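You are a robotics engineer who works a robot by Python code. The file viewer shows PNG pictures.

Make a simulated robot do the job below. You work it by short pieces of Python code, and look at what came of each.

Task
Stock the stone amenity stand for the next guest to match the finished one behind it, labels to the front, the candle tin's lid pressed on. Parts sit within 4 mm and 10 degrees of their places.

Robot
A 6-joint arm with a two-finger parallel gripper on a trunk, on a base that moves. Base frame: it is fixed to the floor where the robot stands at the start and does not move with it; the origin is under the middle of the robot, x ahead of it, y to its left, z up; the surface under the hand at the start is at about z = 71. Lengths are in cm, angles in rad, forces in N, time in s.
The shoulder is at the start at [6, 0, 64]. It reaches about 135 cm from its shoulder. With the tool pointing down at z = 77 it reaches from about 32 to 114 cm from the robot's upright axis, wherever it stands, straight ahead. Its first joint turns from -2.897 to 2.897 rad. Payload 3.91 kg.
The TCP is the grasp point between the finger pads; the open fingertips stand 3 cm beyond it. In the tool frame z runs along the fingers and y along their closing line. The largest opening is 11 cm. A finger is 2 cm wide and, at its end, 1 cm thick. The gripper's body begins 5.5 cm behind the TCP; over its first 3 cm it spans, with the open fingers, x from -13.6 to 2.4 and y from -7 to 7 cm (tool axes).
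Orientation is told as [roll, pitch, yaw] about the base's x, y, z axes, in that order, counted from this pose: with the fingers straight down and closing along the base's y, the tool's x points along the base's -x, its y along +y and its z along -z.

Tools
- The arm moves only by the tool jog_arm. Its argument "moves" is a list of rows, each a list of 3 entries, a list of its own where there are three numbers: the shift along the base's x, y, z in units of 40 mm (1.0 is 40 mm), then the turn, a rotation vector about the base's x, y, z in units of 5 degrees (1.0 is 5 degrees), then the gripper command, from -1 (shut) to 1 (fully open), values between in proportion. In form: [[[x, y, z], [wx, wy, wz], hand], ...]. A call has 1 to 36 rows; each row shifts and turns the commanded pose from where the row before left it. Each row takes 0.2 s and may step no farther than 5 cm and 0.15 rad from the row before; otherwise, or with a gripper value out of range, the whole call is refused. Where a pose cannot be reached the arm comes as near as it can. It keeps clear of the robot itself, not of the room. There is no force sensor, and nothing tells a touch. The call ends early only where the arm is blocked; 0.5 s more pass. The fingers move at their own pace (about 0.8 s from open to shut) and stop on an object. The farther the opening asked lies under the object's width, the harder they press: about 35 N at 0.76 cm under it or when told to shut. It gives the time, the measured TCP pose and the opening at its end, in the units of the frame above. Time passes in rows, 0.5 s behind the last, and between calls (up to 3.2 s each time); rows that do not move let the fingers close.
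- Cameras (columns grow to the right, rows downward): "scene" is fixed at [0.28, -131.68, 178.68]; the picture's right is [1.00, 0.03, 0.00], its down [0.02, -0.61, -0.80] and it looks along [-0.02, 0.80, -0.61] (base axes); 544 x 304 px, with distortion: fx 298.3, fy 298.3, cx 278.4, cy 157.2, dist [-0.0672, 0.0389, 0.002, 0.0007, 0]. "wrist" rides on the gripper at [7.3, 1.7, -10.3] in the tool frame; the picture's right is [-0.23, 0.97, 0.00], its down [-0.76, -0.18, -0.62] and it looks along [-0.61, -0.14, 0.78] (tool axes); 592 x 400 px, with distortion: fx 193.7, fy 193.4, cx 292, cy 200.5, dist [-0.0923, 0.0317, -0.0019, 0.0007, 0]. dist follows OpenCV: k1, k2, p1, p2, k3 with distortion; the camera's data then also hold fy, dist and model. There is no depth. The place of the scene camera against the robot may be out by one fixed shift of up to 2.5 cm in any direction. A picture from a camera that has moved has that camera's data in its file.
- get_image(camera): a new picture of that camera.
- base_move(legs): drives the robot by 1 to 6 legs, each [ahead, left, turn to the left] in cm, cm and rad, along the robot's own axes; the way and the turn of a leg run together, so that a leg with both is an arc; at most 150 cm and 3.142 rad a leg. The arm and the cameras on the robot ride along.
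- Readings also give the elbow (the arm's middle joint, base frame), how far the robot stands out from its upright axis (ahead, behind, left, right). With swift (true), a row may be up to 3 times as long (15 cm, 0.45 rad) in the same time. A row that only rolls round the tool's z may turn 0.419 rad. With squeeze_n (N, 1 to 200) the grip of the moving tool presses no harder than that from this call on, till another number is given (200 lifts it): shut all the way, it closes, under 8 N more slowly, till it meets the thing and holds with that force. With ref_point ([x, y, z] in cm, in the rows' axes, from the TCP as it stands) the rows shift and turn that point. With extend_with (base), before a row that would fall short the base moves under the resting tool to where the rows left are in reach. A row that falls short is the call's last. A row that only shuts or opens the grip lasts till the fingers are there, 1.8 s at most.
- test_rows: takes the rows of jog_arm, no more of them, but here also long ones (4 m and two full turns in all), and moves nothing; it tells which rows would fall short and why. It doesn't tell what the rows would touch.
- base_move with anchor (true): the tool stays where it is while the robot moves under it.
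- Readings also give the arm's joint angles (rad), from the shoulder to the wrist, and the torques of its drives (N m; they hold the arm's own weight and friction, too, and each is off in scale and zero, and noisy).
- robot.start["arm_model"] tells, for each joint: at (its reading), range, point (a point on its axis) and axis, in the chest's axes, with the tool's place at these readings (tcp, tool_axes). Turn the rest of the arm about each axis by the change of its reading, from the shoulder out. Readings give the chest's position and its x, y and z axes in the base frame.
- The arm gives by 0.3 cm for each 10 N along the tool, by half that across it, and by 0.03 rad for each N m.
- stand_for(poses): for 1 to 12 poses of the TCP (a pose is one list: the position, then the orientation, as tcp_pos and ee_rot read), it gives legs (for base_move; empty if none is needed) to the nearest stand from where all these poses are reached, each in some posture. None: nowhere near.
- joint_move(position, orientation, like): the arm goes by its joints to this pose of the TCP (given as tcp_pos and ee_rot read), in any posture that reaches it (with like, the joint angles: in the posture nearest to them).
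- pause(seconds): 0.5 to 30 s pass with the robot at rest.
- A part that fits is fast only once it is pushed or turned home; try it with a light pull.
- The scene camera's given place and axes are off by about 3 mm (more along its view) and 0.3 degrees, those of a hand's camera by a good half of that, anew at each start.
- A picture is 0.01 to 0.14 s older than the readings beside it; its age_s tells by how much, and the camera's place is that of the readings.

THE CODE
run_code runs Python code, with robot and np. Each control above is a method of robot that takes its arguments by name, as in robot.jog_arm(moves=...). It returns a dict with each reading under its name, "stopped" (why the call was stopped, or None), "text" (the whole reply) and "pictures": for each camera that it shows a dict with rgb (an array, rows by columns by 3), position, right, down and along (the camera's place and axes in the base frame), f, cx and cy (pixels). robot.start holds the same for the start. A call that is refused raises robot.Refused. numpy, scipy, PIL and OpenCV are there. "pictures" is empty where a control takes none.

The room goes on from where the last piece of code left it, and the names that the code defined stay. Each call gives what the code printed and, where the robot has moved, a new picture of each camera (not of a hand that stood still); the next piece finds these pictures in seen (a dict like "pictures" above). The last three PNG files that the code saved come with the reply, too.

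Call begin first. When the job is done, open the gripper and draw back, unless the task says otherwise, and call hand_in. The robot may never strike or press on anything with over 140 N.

Request:
begin()

```text
The code runs in /workdir/runs/start0.
clock: 0.0
tcp_pos: [64.3, -5.72, 101.19]
ee_rot: [0.001, 0.003, 0.001]
grip_width: 10.99
joint angles: [0.098, -0.023, 0.0, 1.705, 0.0, 1.457, -0.098]
joint torques: [-1.25, -23.96, -0.58, -17.79, -0.15, -0.33, 0.11]
elbow: [9.53, -0.15, 123.23]
robot x, y, heading: [0.17, -0.09, 0.002]
stands out: [78.1, 30.5, 30.5, 30.5]
chest position: [6.15, -0.04, 63.96]
chest axes: [[1.0, 0.0, -0.0029], [0.0, 1.0, 0.0002], [0.0029, -0.0002, 1.0]]
at 0 s; pictures: scene, wrist
```

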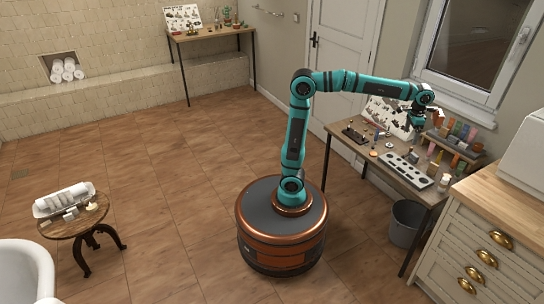

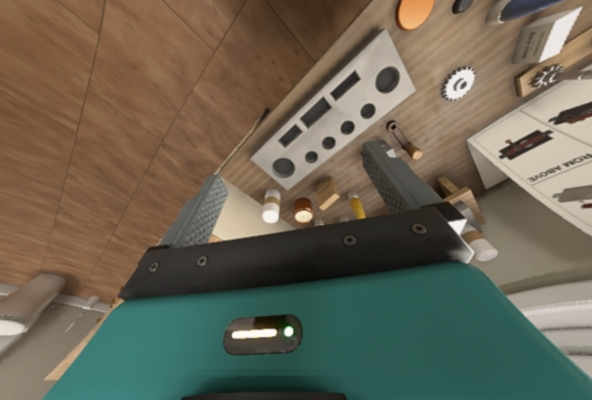

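```python
import numpy as np, cv2
from PIL import Image
s=robot.start
for k,v in s.items():
    if k!='pictures': print(k,v)
for c,p in s['pictures'].items():
    print(c,{k:v for k,v in p.items() if k!='rgb'})
im=Image.fromarray(s['pictures']['scene']['rgb']).crop((320,70,520,230)).resize((1200,960),Image.BICUBIC); im.save('a.png')
Image.fromarray(s['pictures']['wrist']['rgb']).resize((1480,1000),Image.BICUBIC).save('b.png')
```

```text
stopped None
text clock: 0.0
tcp_pos: [64.3, -5.72, 101.19]
ee_rot: [0.001, 0.003, 0.001]
grip_width: 10.99
joint angles: [0.098, -0.023, 0.0, 1.705, 0.0, 1.457, -0.098]
joint torques: [-1.25, -23.96, -0.58, -17.79, -0.15, -0.33, 0.11]
elbow: [9.53, -0.15, 123.23]
robot x, y, heading: [0.17, -0.09, 0.002]
stands out: [78.1, 30.5, 30.5, 30.5]
chest position: [6.15, -0.04, 63.96]
chest axes: [[1.0, 0.0, -0.0029], [0.0, 1.0, 0.0002], [0.0029, -0.0002, 1.0]]
clock 0.0
tcp_pos [64.3, -5.72, 101.19]
ee_rot [0.001, 0.003, 0.001]
grip_width 10.99
joint angles [0.098, -0.023, 0.0, 1.705, 0.0, 1.457, -0.098]
joint torques [-1.25, -23.96, -0.58, -17.79, -0.15, -0.33, 0.11]
elbow [9.53, -0.15, 123.23]
robot x, y, heading [0.17, -0.09, 0.002]
stands out [78.1, 30.5, 30.5, 30.5]
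chest position [6.15, -0.04, 63.96]
chest axes [[1.0, 0.0, -0.0029], [0.0, 1.0, 0.0002], [0.0029, -0.0002, 1.0]]
arm_model {'at': [0.09809, -0.02182, 0.0, 1.70466, 0.00017, 1.45683, -0.09791], 'range': [[-2.86234, 2.86234], [-1.46608, 2.05949], [0.0, 0.0], [0.03491, 2.56563], [-2.86234, 2.86234], [-2.00713, 2.00713], [-3.00197, 3.00197]], 'point': [[-0.14, 0.01, -14.93], [-0.19, 0.01, 0.07], [-0.63, 0.05, 17.85], [2.95, -0.3, 59.45], [20.77, -2.06, 62.14], [57.58, -5.68, 58.08], [57.62, -5.68, 51.08]], 'axis': [[0.0029, -0.0002, -1.0], [0.0979, 0.9952, 0.0001], [0.0, 0.0, 0.0], [0.0979, 0.9952, 0.0001], [0.9893, -0.0973, -0.1089], [0.0979, 0.9952, 0.0002], [0.0049, -0.0002, -1.0]], 'slides': [False, False, False, False, False, False, False], 'tcp': [57.68, -5.68, 37.58], 'tool_axes': [[-1.0, 0.0001, -0.0049], [0.0001, 1.0, -0.0002], [0.0049, -0.0002, -1.0]]}
scene {'position': array([   0.28, -131.68,  178.68]), 'right': array([0.9997, 0.026 , 0.    ]), 'down': array([ 0.0158, -0.6054, -0.7957]), 'along': array([-0.0207,  0.7955, -0.6056]), 'f': 298.3, 'cx': 278.4, 'cy': 157.2, 'fy': 298.3, 'dist': array([-0.0672,  0.0389,  0.002 ,  0.0007,  0.    ]), 'model': 'radial', 'age_s': 0.107}
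wrist {'position': array([ 57.03,  -3.88, 111.44]), 'right': array([2.295e-01, 9.733e-01, 1.000e-04]), 'down': array([ 0.7621, -0.1798,  0.622 ]), 'along': array([ 0.6054, -0.1427, -0.783 ]), 'f': 193.7, 'cx': 292.0, 'cy': 200.5, 'fy': 193.4, 'dist': array([-0.0923,  0.0317, -0.0019,  0.0007,  0.    ]), 'model': 'radial', 'age_s': 0.128}
at 0 s; pictures: a.png, b.png
```

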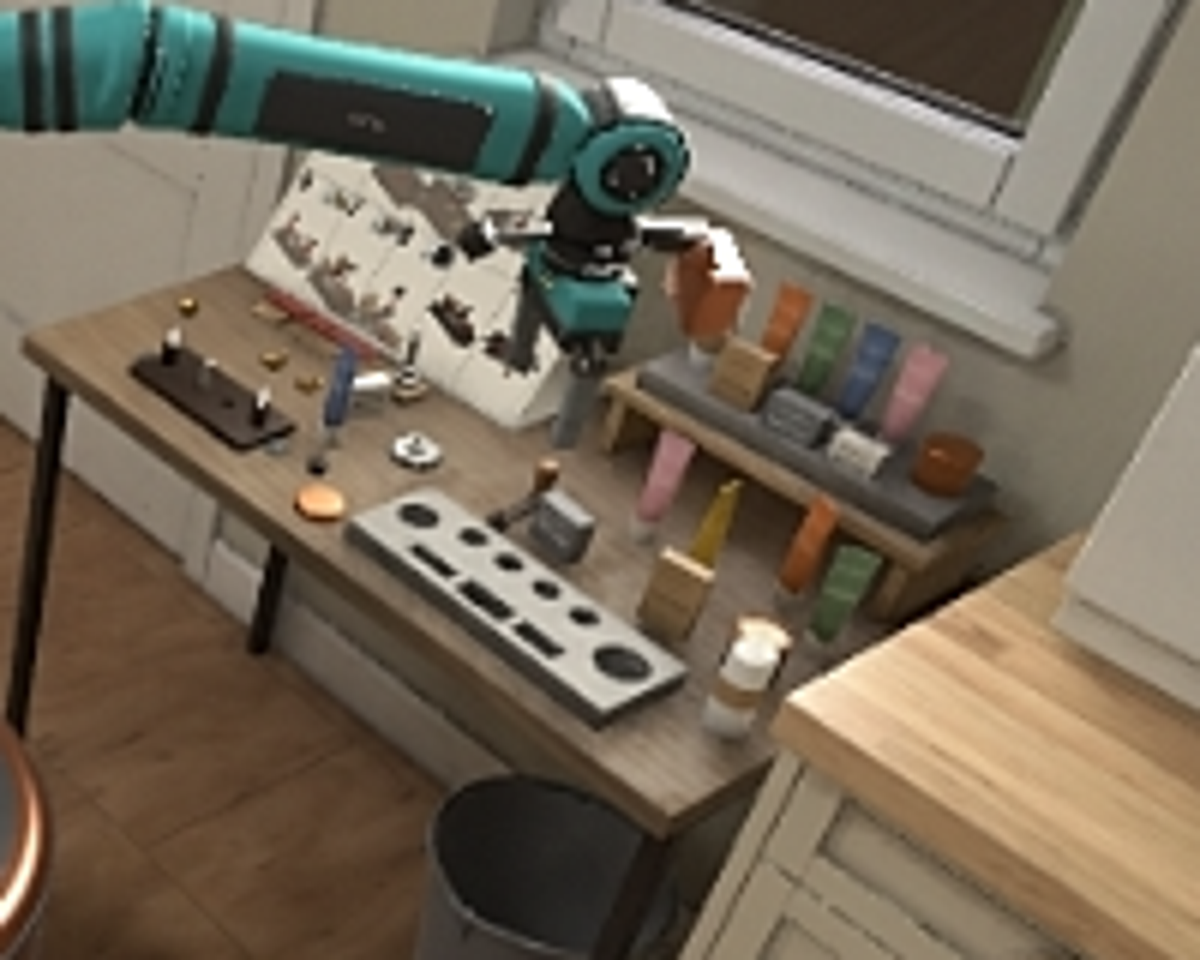

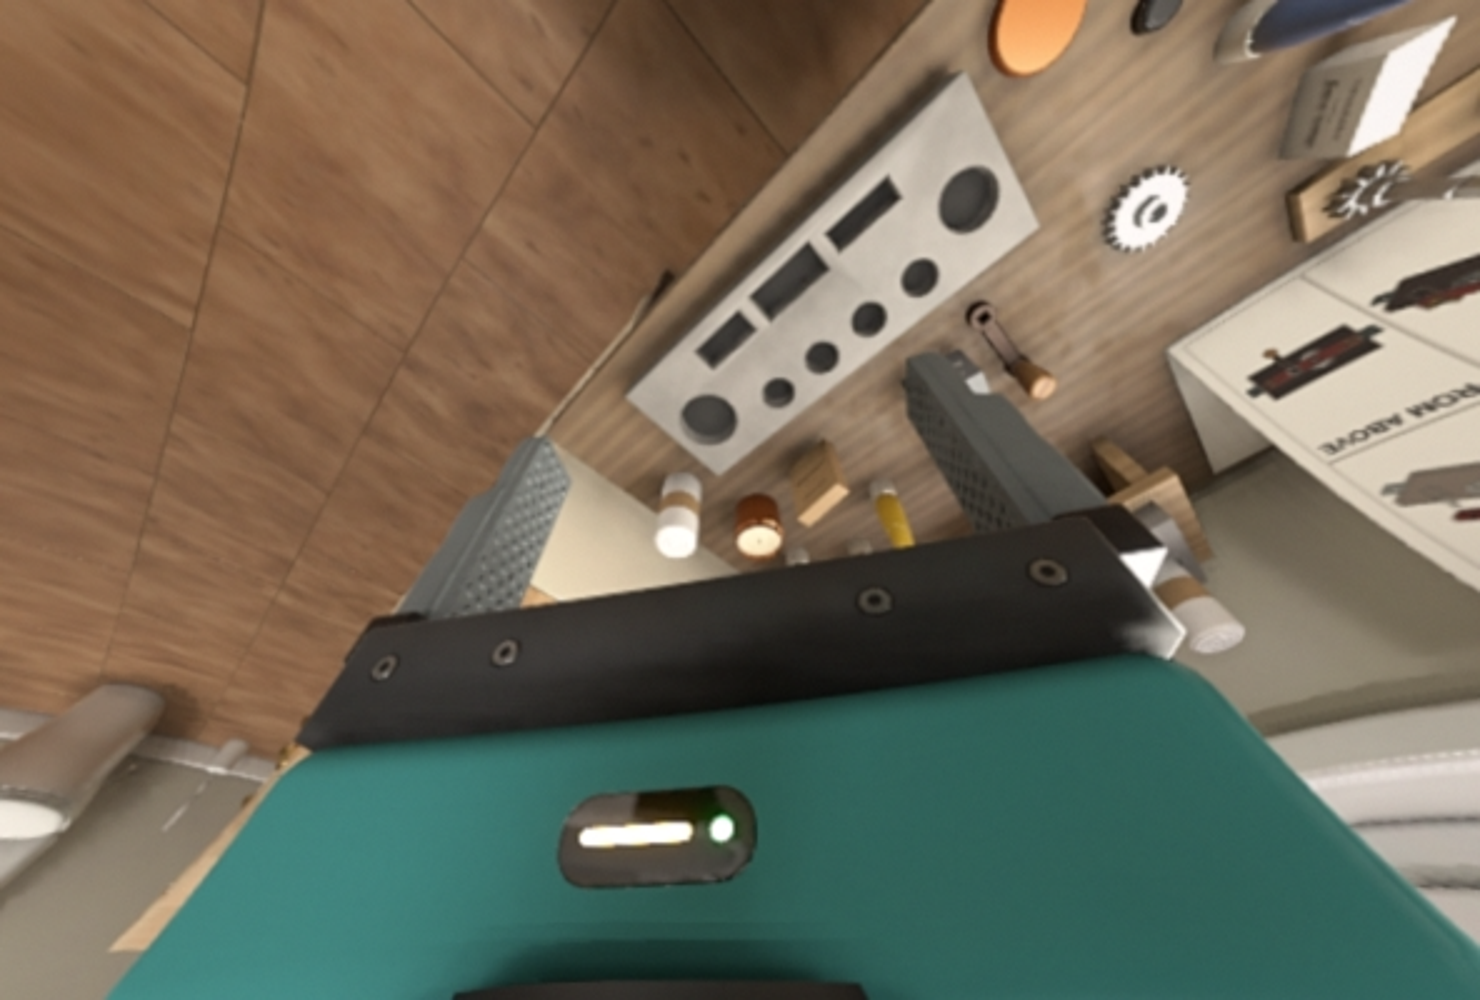

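```python
from scipy.spatial.transform import Rotation as Rot
np.set_printoptions(precision=2,suppress=True,linewidth=150)
def Kd(p): return np.array([[p['f'],0,p['cx']],[0,p.get('fy',p['f']),p['cy']],[0,0,1.]]), np.array(p['dist'],float)
def Rc(p): return np.array([p['right'],p['down'],p['along']])
def ray(p,uv):
    K,d=Kd(p)
    uv=np.array(uv,float).reshape(-1,1,2)
    n=cv2.undistortPointsIter(uv,K,d,None,None,(cv2.TERM_CRITERIA_COUNT|cv2.TERM_CRITERIA_EPS,100,1e-9)).reshape(-1,2)
    v=np.c_[n,np.ones(len(n))]@Rc(p)
    return v/np.linalg.norm(v,axis=1,keepdims=True)
def onz(p,uv,z):
    v=ray(p,uv); o=np.array(p['position'])
    r=o+v*((z-o[2])/v[:,2])[:,None]
    return r[0] if len(r)==1 else r
def proj(p,X):
    K,d=Kd(p); X=np.array(X,float).reshape(-1,3)
    c=(X-np.array(p['position']))@Rc(p).T
    uv,_=cv2.projectPoints(c,np.zeros(3),np.zeros(3),K,d)
    uv=uv.reshape(-1,2)
    return uv[0] if len(uv)==1 else uv
def tri(obs):
    A=np.zeros((3,3));b=np.zeros(3)
    for p,uv in obs:
        v=ray(p,uv)[0];M=np.eye(3)-np.outer(v,v);A+=M;b+=M@np.array(p['position'])
    X=np.linalg.solve(A,b)
    return X,[np.round(proj(p,X)-np.array(uv),1) for p,uv in obs]
w0=s['pictures']['wrist'];sc0=s['pictures']['scene']
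def f(uv): return (np.array(uv,float)+.5)/2.5-.5
for n,uv,z in [('c1',(962,72),73),('c2',(1040,228),73),('c3',(720,473),73),('c4',(628,397),73),('lid',(1040,20),72),('gear',(1147,210),72),('tin',(758,520),71),('bottle',(682,490),71),('soap',(820,465),71),('yellow',(882,490),71),('box',(1310,110),71),('blue',(1240,40),71)]:
    print(n,onz(w0,f(uv),z))
def g(uv): return (np.array(uv,float)+.5)/6-.5+np.array([320,70])
for n,uv,z in [('c1',(345,522),73),('c2',(425,485),73),('c3',(688,668),73),('c4',(600,712),73),('tblc',(665,830),71),('tblc',(22,340),71),('tblc',(250,262),71),('counter',(780,700),90)]:
    print(n,onz(sc0,g(uv),z))
```

```text
c1 [57.1  10.73 73.  ]
c2 [67.23 16.73 73.  ]
c3 [ 83.02 -11.07  73.  ]
c4 [ 73.33 -16.91  73.  ]
lid [55.77 15.52 72.  ]
gear [67.93 24.94 72.  ]
tin [91.45 -8.92 71.  ]
bottle [ 85.56 -15.85  71.  ]
soap [85.72 -1.4  71.  ]
yellow [90.4   4.64 71.  ]
box [64.77 33.95 71.  ]
blue [59.88 28.01 71.  ]
c1 [54.9   9.32 73.  ]
c2 [64.62 15.81 73.  ]
c3 [ 80.9  -11.57  73.  ]
c4 [ 70.84 -17.52  73.  ]
tblc [ 72.66 -29.46  71.  ]
tblc [26.71 45.96 71.  ]
tblc [56.92 65.52 71.  ]
counter [ 73.48 -34.29  90.  ]
at 0 s; pictures: none, as the robot has not moved
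```

```python
TH=np.radians(30.4)
def Rz(t): return Rot.from_rotvec([0,0,t]).as_matrix()
RT=Rz(TH)
def W(p): return np.array(p,float)@RT.T   # table->world
def T(p): return np.array(p,float)@RT     # world->table
R0=np.diag([-1.,1,-1])
def Rof(r): return Rot.from_euler('xyz',r['ee_rot']).as_matrix()@R0
def Rtool(yaw=0,tilt=0,roll=0):
    # yaw (deg) about z relative to table; tilt>0: fingers point forward (tool -x side up)
    return Rz(TH+np.radians(yaw))@Rot.from_rotvec([0,-np.radians(tilt),0]).as_matrix()@Rot.from_rotvec([np.radians(roll),0,0]).as_matrix()@R0
def eul(R): return Rot.from_matrix(R@R0.T).as_euler('xyz')
st={'r':s,'g':1.0,'p':np.array(s['tcp_pos']),'R':Rof(s)}
def gcmd(w): return float(np.clip(w/5.5-1,-1,1))
def mkrows(p0,R0_,p1,R1,g,step=3.0,astep=0.12):
    d=p1-p0; rv=Rot.from_matrix(R1@R0_.T).as_rotvec()
    n=int(max(1,np.ceil(np.linalg.norm(d)/step),np.ceil(np.linalg.norm(rv)/astep)))
    return [[(d/n/4).tolist(),(np.degrees(rv)/n/5).tolist(),g] for i in range(n)]
def rep(r):
    e=Rot.from_matrix(Rof(r)@st['R'].T).as_rotvec()
    print('t',r['clock'],'tcpT',T(r['tcp_pos']),'err',T(np.array(r['tcp_pos'])-st['p']),'rerr',np.degrees(T(e)),'w',r['grip_width'],'stop',r['stopped'])
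def go(pT=None,R=None,g=None,step=3.0,astep=0.12,quiet=False,**kw):
    p1=st['p'] if pT is None else W(pT); R1=st['R'] if R is None else R
    if g is not None: st['g']=g
    rows=mkrows(st['p'],st['R'],p1,R1,st['g'],step,astep)
    for i in range(0,len(rows),36):
        r=robot.jog_arm(moves=rows[i:i+36],**kw); st['r']=r
        if r['stopped']:
            print('STOPPED',r['text']); st['p']=np.array(r['tcp_pos']); st['R']=Rof(r); raise RuntimeError('stopped')
    st['p']=np.array(p1);st['R']=R1
    if not quiet: rep(r)
    return r
def test(pT,R):
    rows=mkrows(st['p'],st['R'],W(pT),R,st['g'],4.5,0.14)
    print(robot.test_rows(moves=rows)['text'])
P={}
def snap(name,cam='wrist'):
    r=robot.get_image(camera=cam); P[name]=r['pictures'][cam]; return P[name]
def show(p,fn,box=None,k=2.5,rot=False):
    im=Image.fromarray(p['rgb'])
    if box: im=im.crop(box)
    im=im.resize((int(im.width*k),int(im.height*k)),Image.BICUBIC)
    if rot: im=im.rotate(180)
    im.save(fn)
P['w0']=w0;P['s0']=sc0
test([55,-35,105],Rtool(0,0))
r=go([55,-35,105],Rtool(0,0))
print(r['text'])
p=snap('w1');show(p,'a.png',rot=True)
```

```text
every row is in reach
t 2.3 tcpT [ 54.93 -35.03 105.  ] err [-0.07 -0.03  0.  ] rerr [-0.34 -0.29 -0.26] w 10.99 stop None
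clock: 2.3
tcp_pos: [65.1, -2.42, 105.0]
ee_rot: [-0.006, -0.005, 0.526]
grip_width: 10.99
joint angles: [0.04, -0.014, 0.0, 1.627, -0.002, 1.522, -0.567]
joint torques: [-1.08, -24.25, -0.8, -18.61, -0.01, -0.03, 0.05]
elbow: [10.03, -0.06, 123.36]
joints allow a turn about the tool's z of: [3.491, -2.443]
robot x, y, heading: [0.17, -0.09, 0.002]
stands out: [77.7, 30.5, 30.5, 30.5]
chest position: [6.15, -0.03, 63.96]
chest axes: [[1.0, 0.0, -0.0029], [0.0, 1.0, 0.0001], [0.0029, -0.0001, 1.0]]
at 2 s; pictures: scene, wrist, a.png
```

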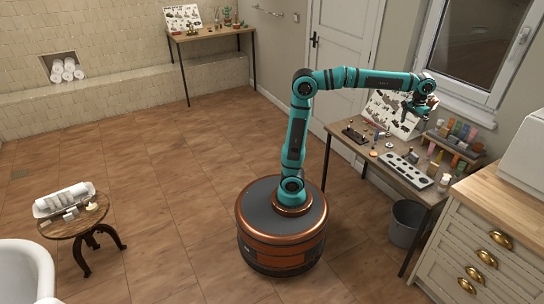

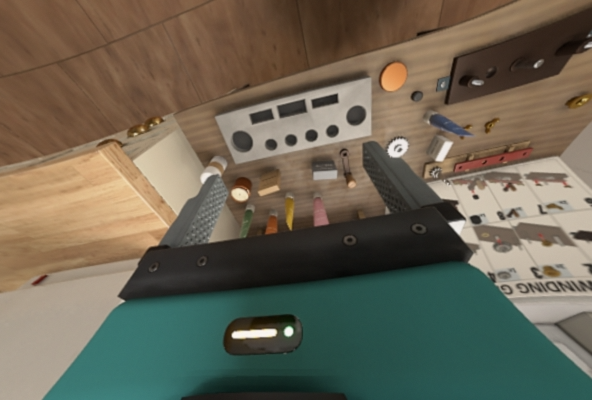

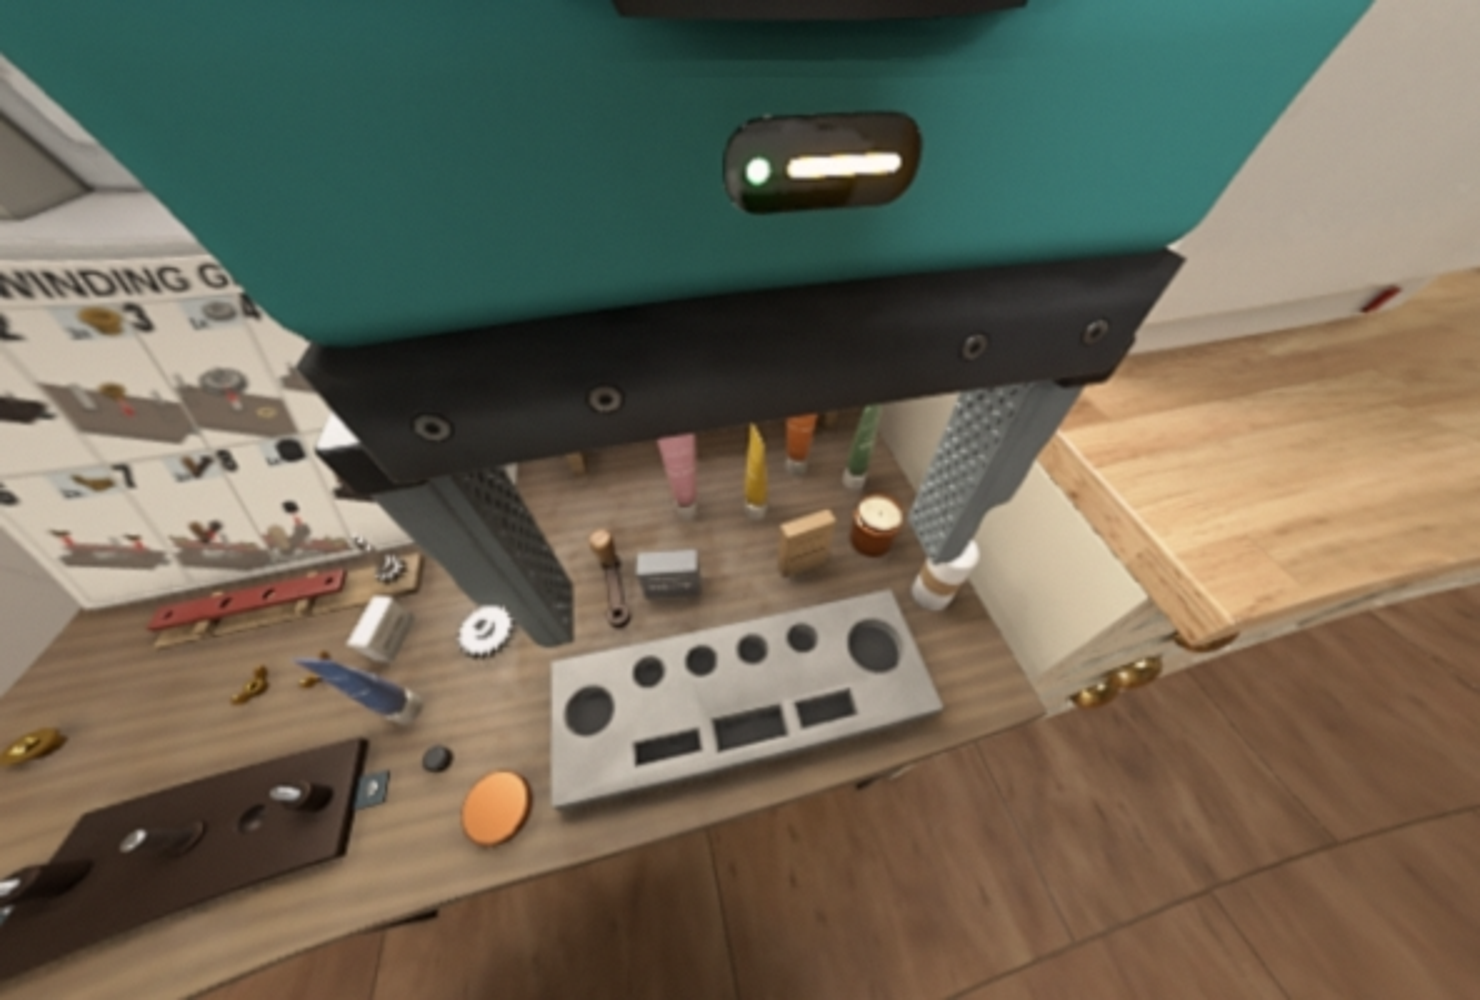

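```python
r=go([62,-36,104],Rtool(0,40))
p=snap('w2');show(p,'a.png',box=(80,0,520,280),k=3.4,rot=True)
show(snap('s2','scene'),'b.png',box=(320,50,520,230),k=5)
```

```text
t 4.1 tcpT [ 62.08 -36.04 103.98] err [ 0.08 -0.04 -0.02] rerr [-0.09 -0.11  0.12] w 10.99 stop None
at 4 s; pictures: scene, wrist, a.png, b.png
```

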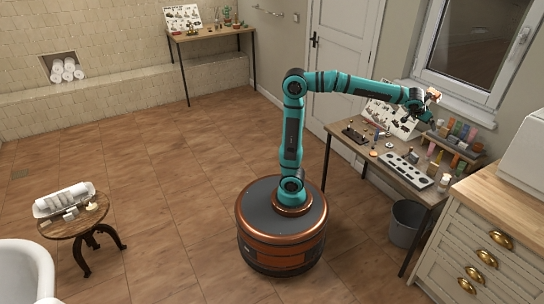

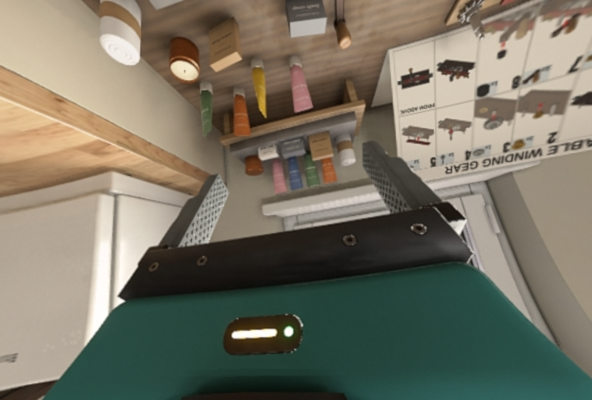

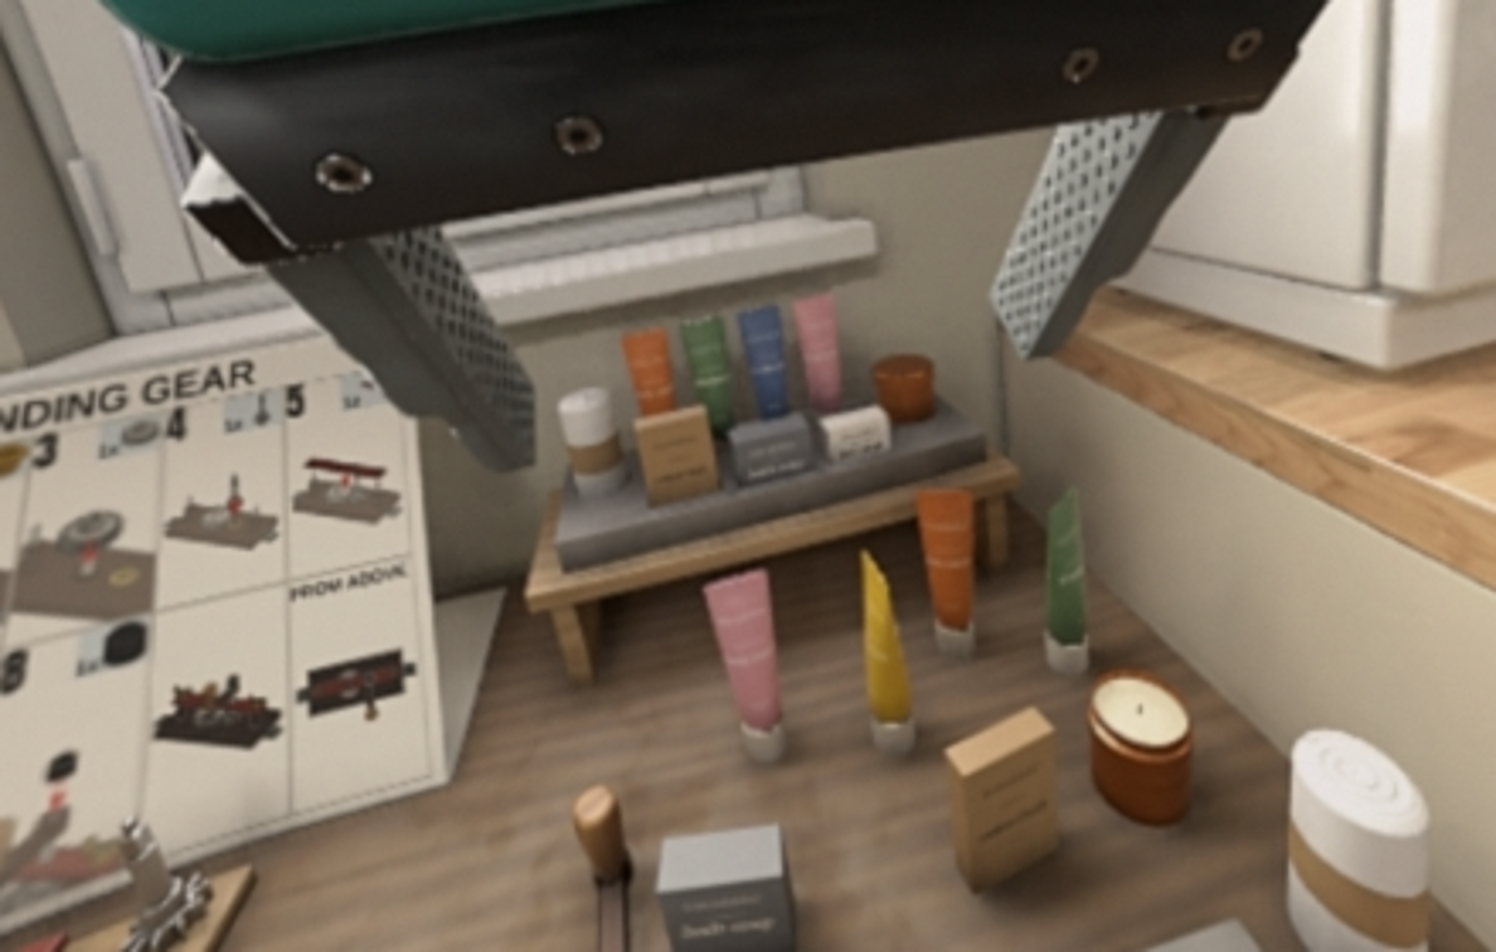

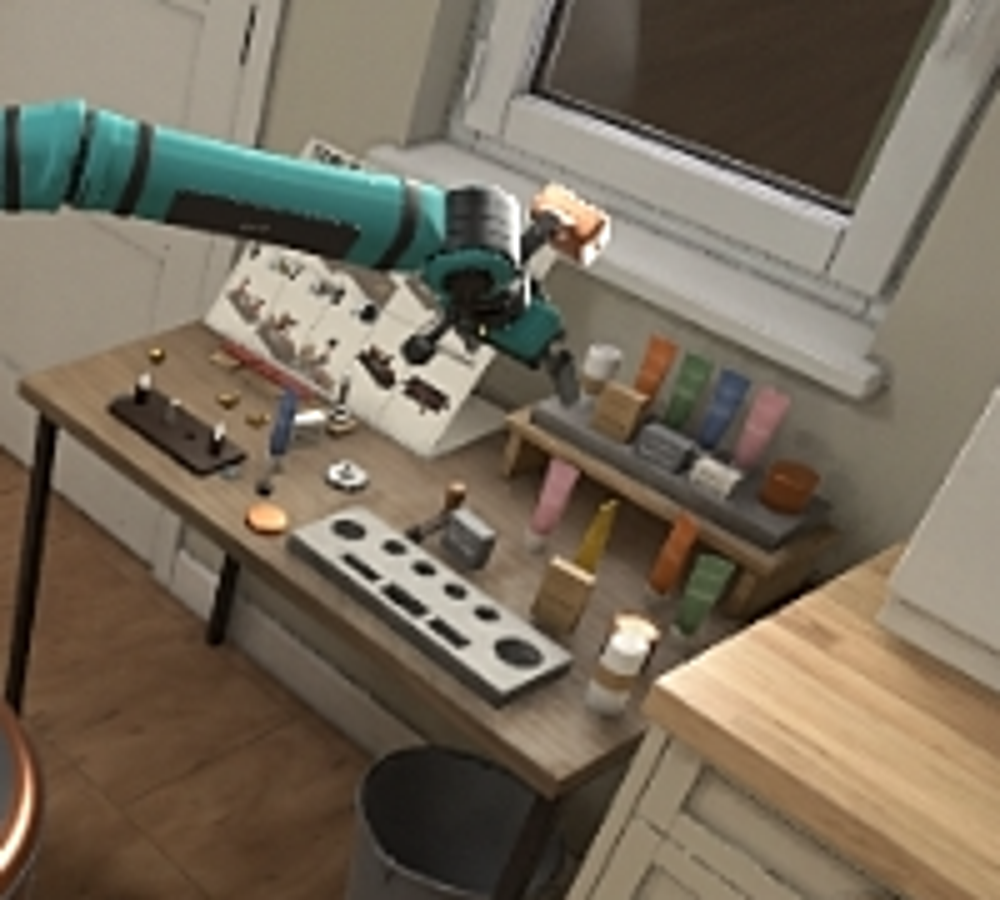

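```python
def vview(p,XT,half,n=700,up=None,asp=1.0):
    X=W(XT);o=np.array(p['position']);al=X-o;D=np.linalg.norm(al);al/=D
    upv=np.array([0,0,1.])+0.0 if up is None else W(up)
    if up is None and abs(al[2])>0.97: upv=W([1,0,0])
    rt=np.cross(al,upv);rt/=np.linalg.norm(rt);dn=np.cross(al,rt)
    fv=n/2/half*D; m=int(n*asp)
    u,v=np.meshgrid(np.arange(n)-n/2,np.arange(m)-m/2)
    d=al+u[...,None]/fv*rt+v[...,None]/fv*dn
    uv=fproj(p,o+d.reshape(-1,3)).reshape(m,n,2).astype(np.float32)
    img=cv2.remap(p['rgb'],uv[...,0],uv[...,1],cv2.INTER_CUBIC)
    return dict(rgb=img,position=o,right=rt,down=dn,along=al,f=fv,cx=n/2,cy=m/2,dist=np.zeros(5))
def fproj(p,X):
    c=(np.asarray(X,float).reshape(-1,3)-np.array(p['position']))@Rc(p).T
    z=np.maximum(c[:,2],1e-3);x=c[:,0]/z;y=c[:,1]/z;k1,k2,p1,p2,k3=p['dist'];r2=x*x+y*y
    k=1+k1*r2+k2*r2**2+k3*r2**3
    xd=x*k+2*p1*x*y+p2*(r2+2*x*x);yd=y*k+p1*(r2+2*y*y)+2*p2*x*y
    return np.clip(np.c_[p['f']*xd+p['cx'],p.get('fy',p['f'])*yd+p['cy']],-1e4,1e4)
def ortho(p,z,a0,a1,b0,b1,k=30,grid=1):
    # top view in table frame: up = +a, left = +b
    bb,aa=np.meshgrid(b1-np.arange(int((b1-b0)*k))/k,a1-np.arange(int((a1-a0)*k))/k)
    X=W(np.stack([aa,bb,np.full_like(aa,z)],-1).reshape(-1,3))
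    uv=fproj(p,X).reshape(*aa.shape,2).astype(np.float32)
    img=cv2.remap(p['rgb'],uv[...,0],uv[...,1],cv2.INTER_CUBIC)
    if grid:
        for a in np.arange(np.ceil(a0),a1,grid):
            y=int(round((a1-a)*k));cv2.putText(img,'%g'%a,(0,y+4),0,0.4,(0,255,255),1)
            for b in np.arange(np.ceil(b0),b1,grid):
                cv2.circle(img,(int(round((b1-b)*k)),y),1,(0,255,255),-1)
        for b in np.arange(np.ceil(b0),b1,grid):
            cv2.putText(img,'%g'%abs(b),(int((b1-b)*k)-8,10),0,0.4,(0,255,255),1)
    return img
def save(img,fn): Image.fromarray(img).save(fn)
def un(uv,box,k,rot=True):
    uv=np.array(uv,float)
    w=(box[2]-box[0]);h=box[3]-box[1]
    q=(uv+.5)/k
    if rot: q=np.array([w,h])-q
    return q-.5+np.array(box[:2])
B1=(0,0,592,400);B2=(80,0,520,280)
def s2(uv): return un(uv,(320,50,520,230),5,False)
for n,u1,u2 in [('pinkbase',(684,510),(764,745)),('yellowbase',(756,510),(893,738)),('orangebase',(796,466),(955,645)),('greenbase',(854,480),(1067,660)),('wick',(879,512),(1140,712)),('tan top r',(831,513),(1045,718)),('yellowtop',(753,425),(866,552)),('crank',(602,540),(596,800)),('grey top',(667,560),(720,850))]:
    X,e=tri([(P['w1'],un(u1,B1,2.5)),(P['w2'],un(u2,B2,3.4))]);print(n,T(X),e)
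for n,u1,u2 in [('pinktop',(565,462),(735,578)),('ref pink top',(770,390),(813,298)),('ref orange top',(660,340),(646,332)),('ref corner',(775,537),(985,440)),('sill',(880,370),(875,225)),('towel top',(632,637),(1358,775)),('orange top',(688,515),(946,492)),('green top',(715,558),(1065,497))]:
    X,e=tri([(P['s2'],s2(u1)),(P['w2'],un(u2,B2,3.4))]);print(n,T(X),e)
```

```text
pinkbase [ 81.18 -33.87  72.09] [array([-0.2,  0.1]), array([ 0.3, -0.2])]
yellowbase [ 79.12 -41.45  72.35] [array([ 0.5, -0.1]), array([-0.7,  0.3])]
orangebase [ 85.64 -48.19  71.02] [array([ 0.5, -0. ]), array([-0.6,  0.1])]
greenbase [ 82.46 -54.76  70.32] [array([0.5, 0.1]), array([-0.7, -0.1])]
wick [ 73.91 -53.47  75.19] [array([0.1, 0. ]), array([-0.2, -0.1])]
tan top r [ 72.93 -47.4   78.12] [array([-0., -0.]), array([-0., -0.])]
yellowtop [ 79.75 -41.23  84.67] [array([ 0.1, -0. ]), array([-0.1, -0. ])]
crank [ 73.32 -26.29  80.23] [array([-0.4,  0.4]), array([ 0.7, -0.8])]
grey top [ 70.58 -31.45  79.25] [array([-0.1,  0.1]), array([ 0.1, -0.2])]
pinktop [ 79.89 -34.01  83.77] [array([ 1.2, -1.2]), array([-0.4, -5.6])]
ref pink top [ 96.69 -43.87  93.85] [array([ 0.2, -1.1]), array([-1.3, -2. ])]
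ref orange top [ 93.85 -31.47  94.61] [array([ 0. , -0.9]), array([-1.3, -1.7])]
ref corner [ 90.5  -53.79  82.24] [array([ 0.9, -1.3]), array([-1.1, -3.3])]
sill [102.64 -51.01  97.97] [array([ 0. , -0.2]), array([-0.2, -0.3])]
towel top [ 64.87 -55.83  79.67] [array([ 1.5, -0.8]), array([-2.7, -8.2])]
orange top [ 83.26 -47.53  83.71] [array([ 1. , -1.2]), array([-1.1, -4.1])]
green top [ 79.95 -53.54  83.3 ] [array([ 1.5, -1.6]), array([-1.7, -5.8])]
at 4 s; pictures: none, as the robot has not moved
```

```python
r=go([80,-37,101],Rtool(0,48))
p=snap('w3');save(vview(p,[95,-37,87],19,1400,asp=0.6)['rgb'],'a.png')
```

```text
t 6.0 tcpT [ 80.01 -37.01 101.1 ] err [ 0.01 -0.01  0.1 ] rerr [ 0.04  0.04 -0.05] w 10.99 stop None
at 6 s; pictures: scene, wrist, a.png
```

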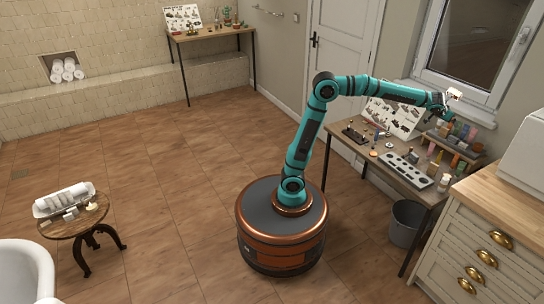

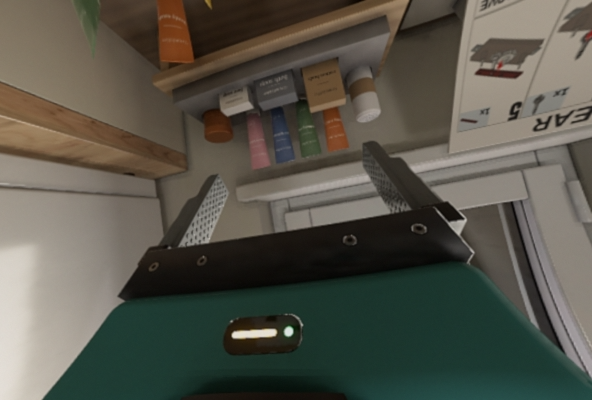

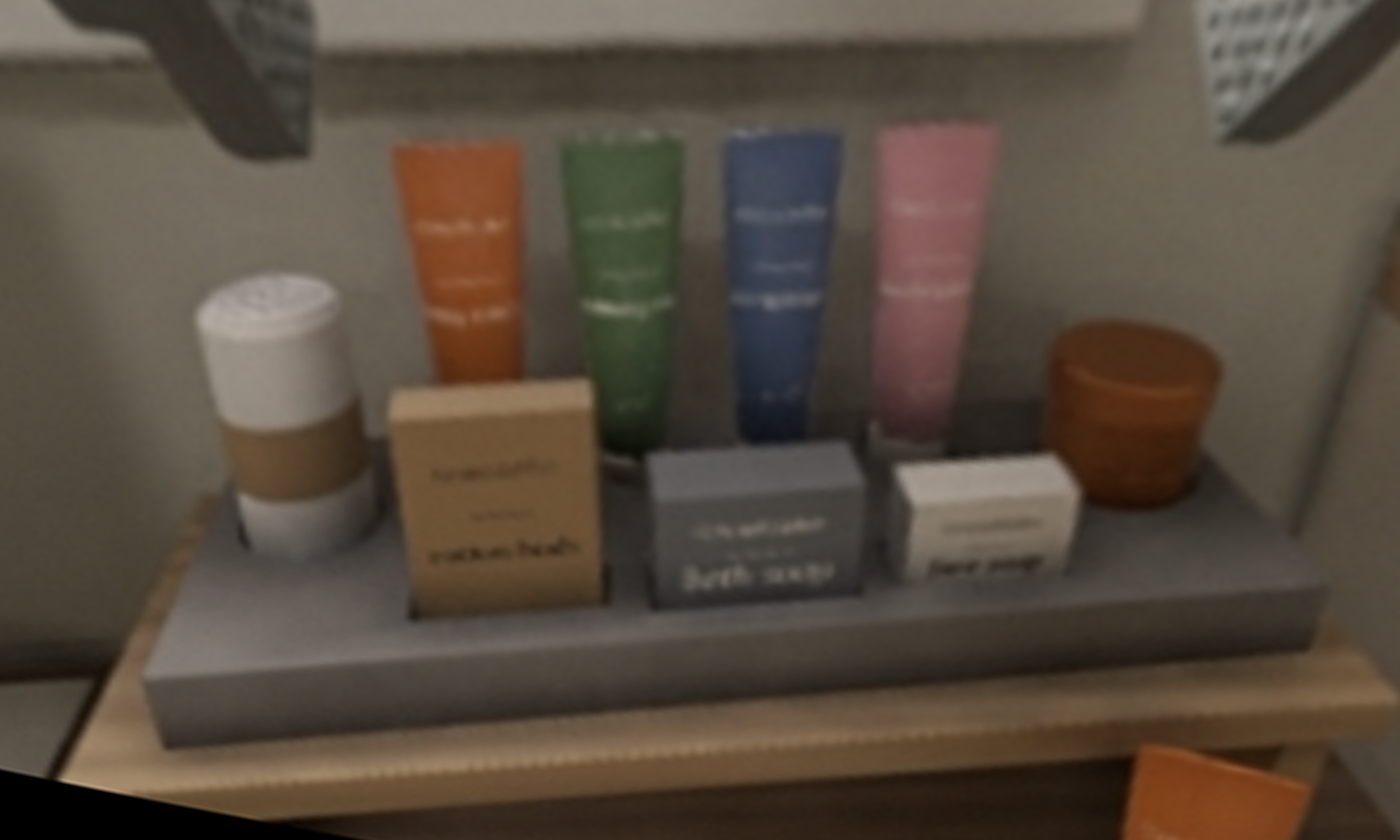

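```python
r=go([86,-47,99],Rtool(0,50))
p=snap('w4')
def enh(img,lo=1,hi=99.5):
    a=np.percentile(img,lo);b=np.percentile(img,hi);return np.clip((img.astype(float)-a)/(b-a)*255,0,255).astype(np.uint8)
def avg(name,n=4):
    ps=[robot.get_image(camera='wrist')['pictures']['wrist'] for i in range(n)]
    q=dict(ps[-1]);q['rgb']=np.mean([x['rgb'].astype(float) for x in ps],0).round().astype(np.uint8);P[name]=q;return q
p=avg('w4')
save(enh(vview(p,[95,-46,87],10,1200,asp=0.8)['rgb']),'a.png')
```

```text
t 7.5 tcpT [ 85.74 -47.    99.2 ] err [-0.26 -0.    0.2 ] rerr [ 0.11 -0.02 -0.19] w 10.99 stop None
at 7 s; pictures: scene, wrist, a.png
```

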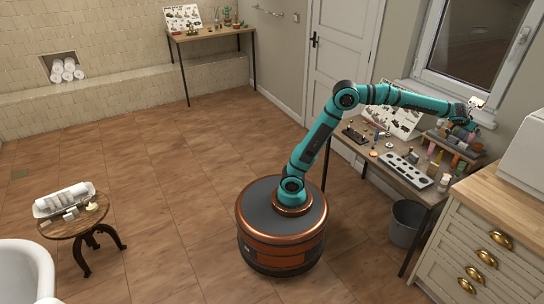

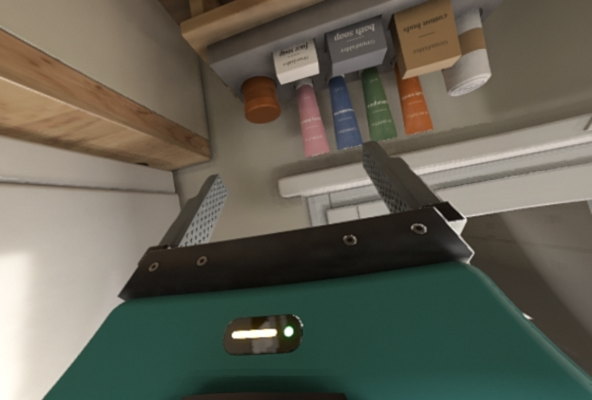

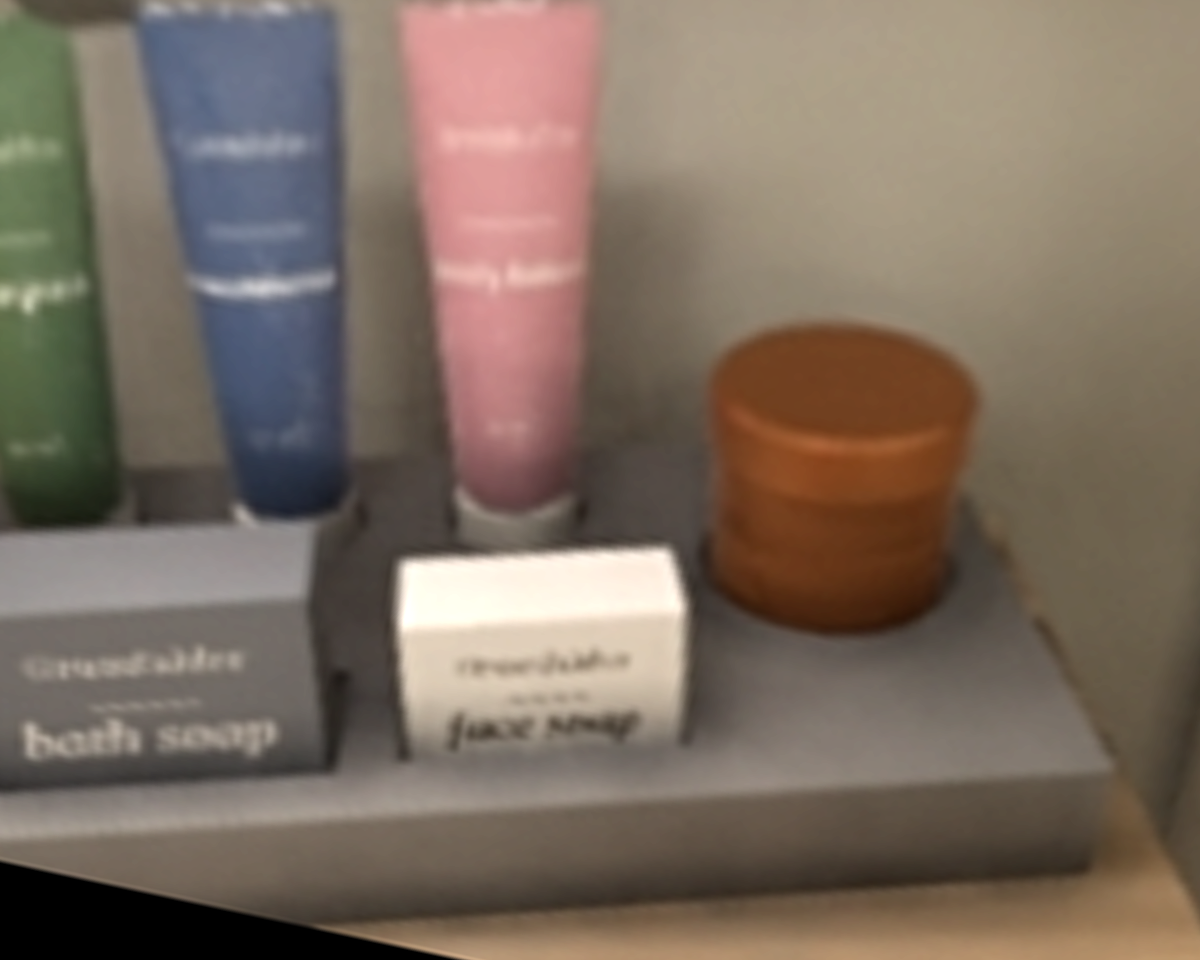

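```python
go([70,-42,98],Rtool(0,20)); snap('v1')
go([72,-45,93],Rtool(0,0)); snap('v2')
go([72,-32,93],Rtool(0,0)); snap('v3')
go([60,-45,90],Rtool(0,0)); snap('v4')
go([60,-28,90],Rtool(0,0)); snap('v5')
show(P['v2'],'a.png',box=(80,0,520,280),k=3.2,rot=True)
show(P['v4'],'b.png',box=(80,0,520,280),k=3.2,rot=True)
show(P['v5'],'c.png',box=(80,0,592,280),k=3,rot=True)
```

```text
t 9.3 tcpT [ 69.83 -42.12  97.85] err [-0.17 -0.12 -0.15] rerr [-0.16 -0.28 -0.15] w 10.99 stop None
t 10.5 tcpT [ 71.81 -45.05  92.82] err [-0.19 -0.05 -0.18] rerr [-0.06 -0.06 -0.09] w 10.99 stop None
t 12.0 tcpT [ 71.85 -32.11  92.94] err [-0.15 -0.11 -0.06] rerr [-0.17  0.06 -0.09] w 10.99 stop None
t 13.7 tcpT [ 59.81 -44.85  89.93] err [-0.19  0.15 -0.07] rerr [ 0.06 -0.06 -0.09] w 10.99 stop None
t 15.5 tcpT [ 59.7  -28.05  89.83] err [-0.3  -0.05 -0.17] rerr [-0.34  0.   -0.03] w 10.99 stop None
at 15 s; pictures: scene, wrist, a.png, b.png, c.png
```

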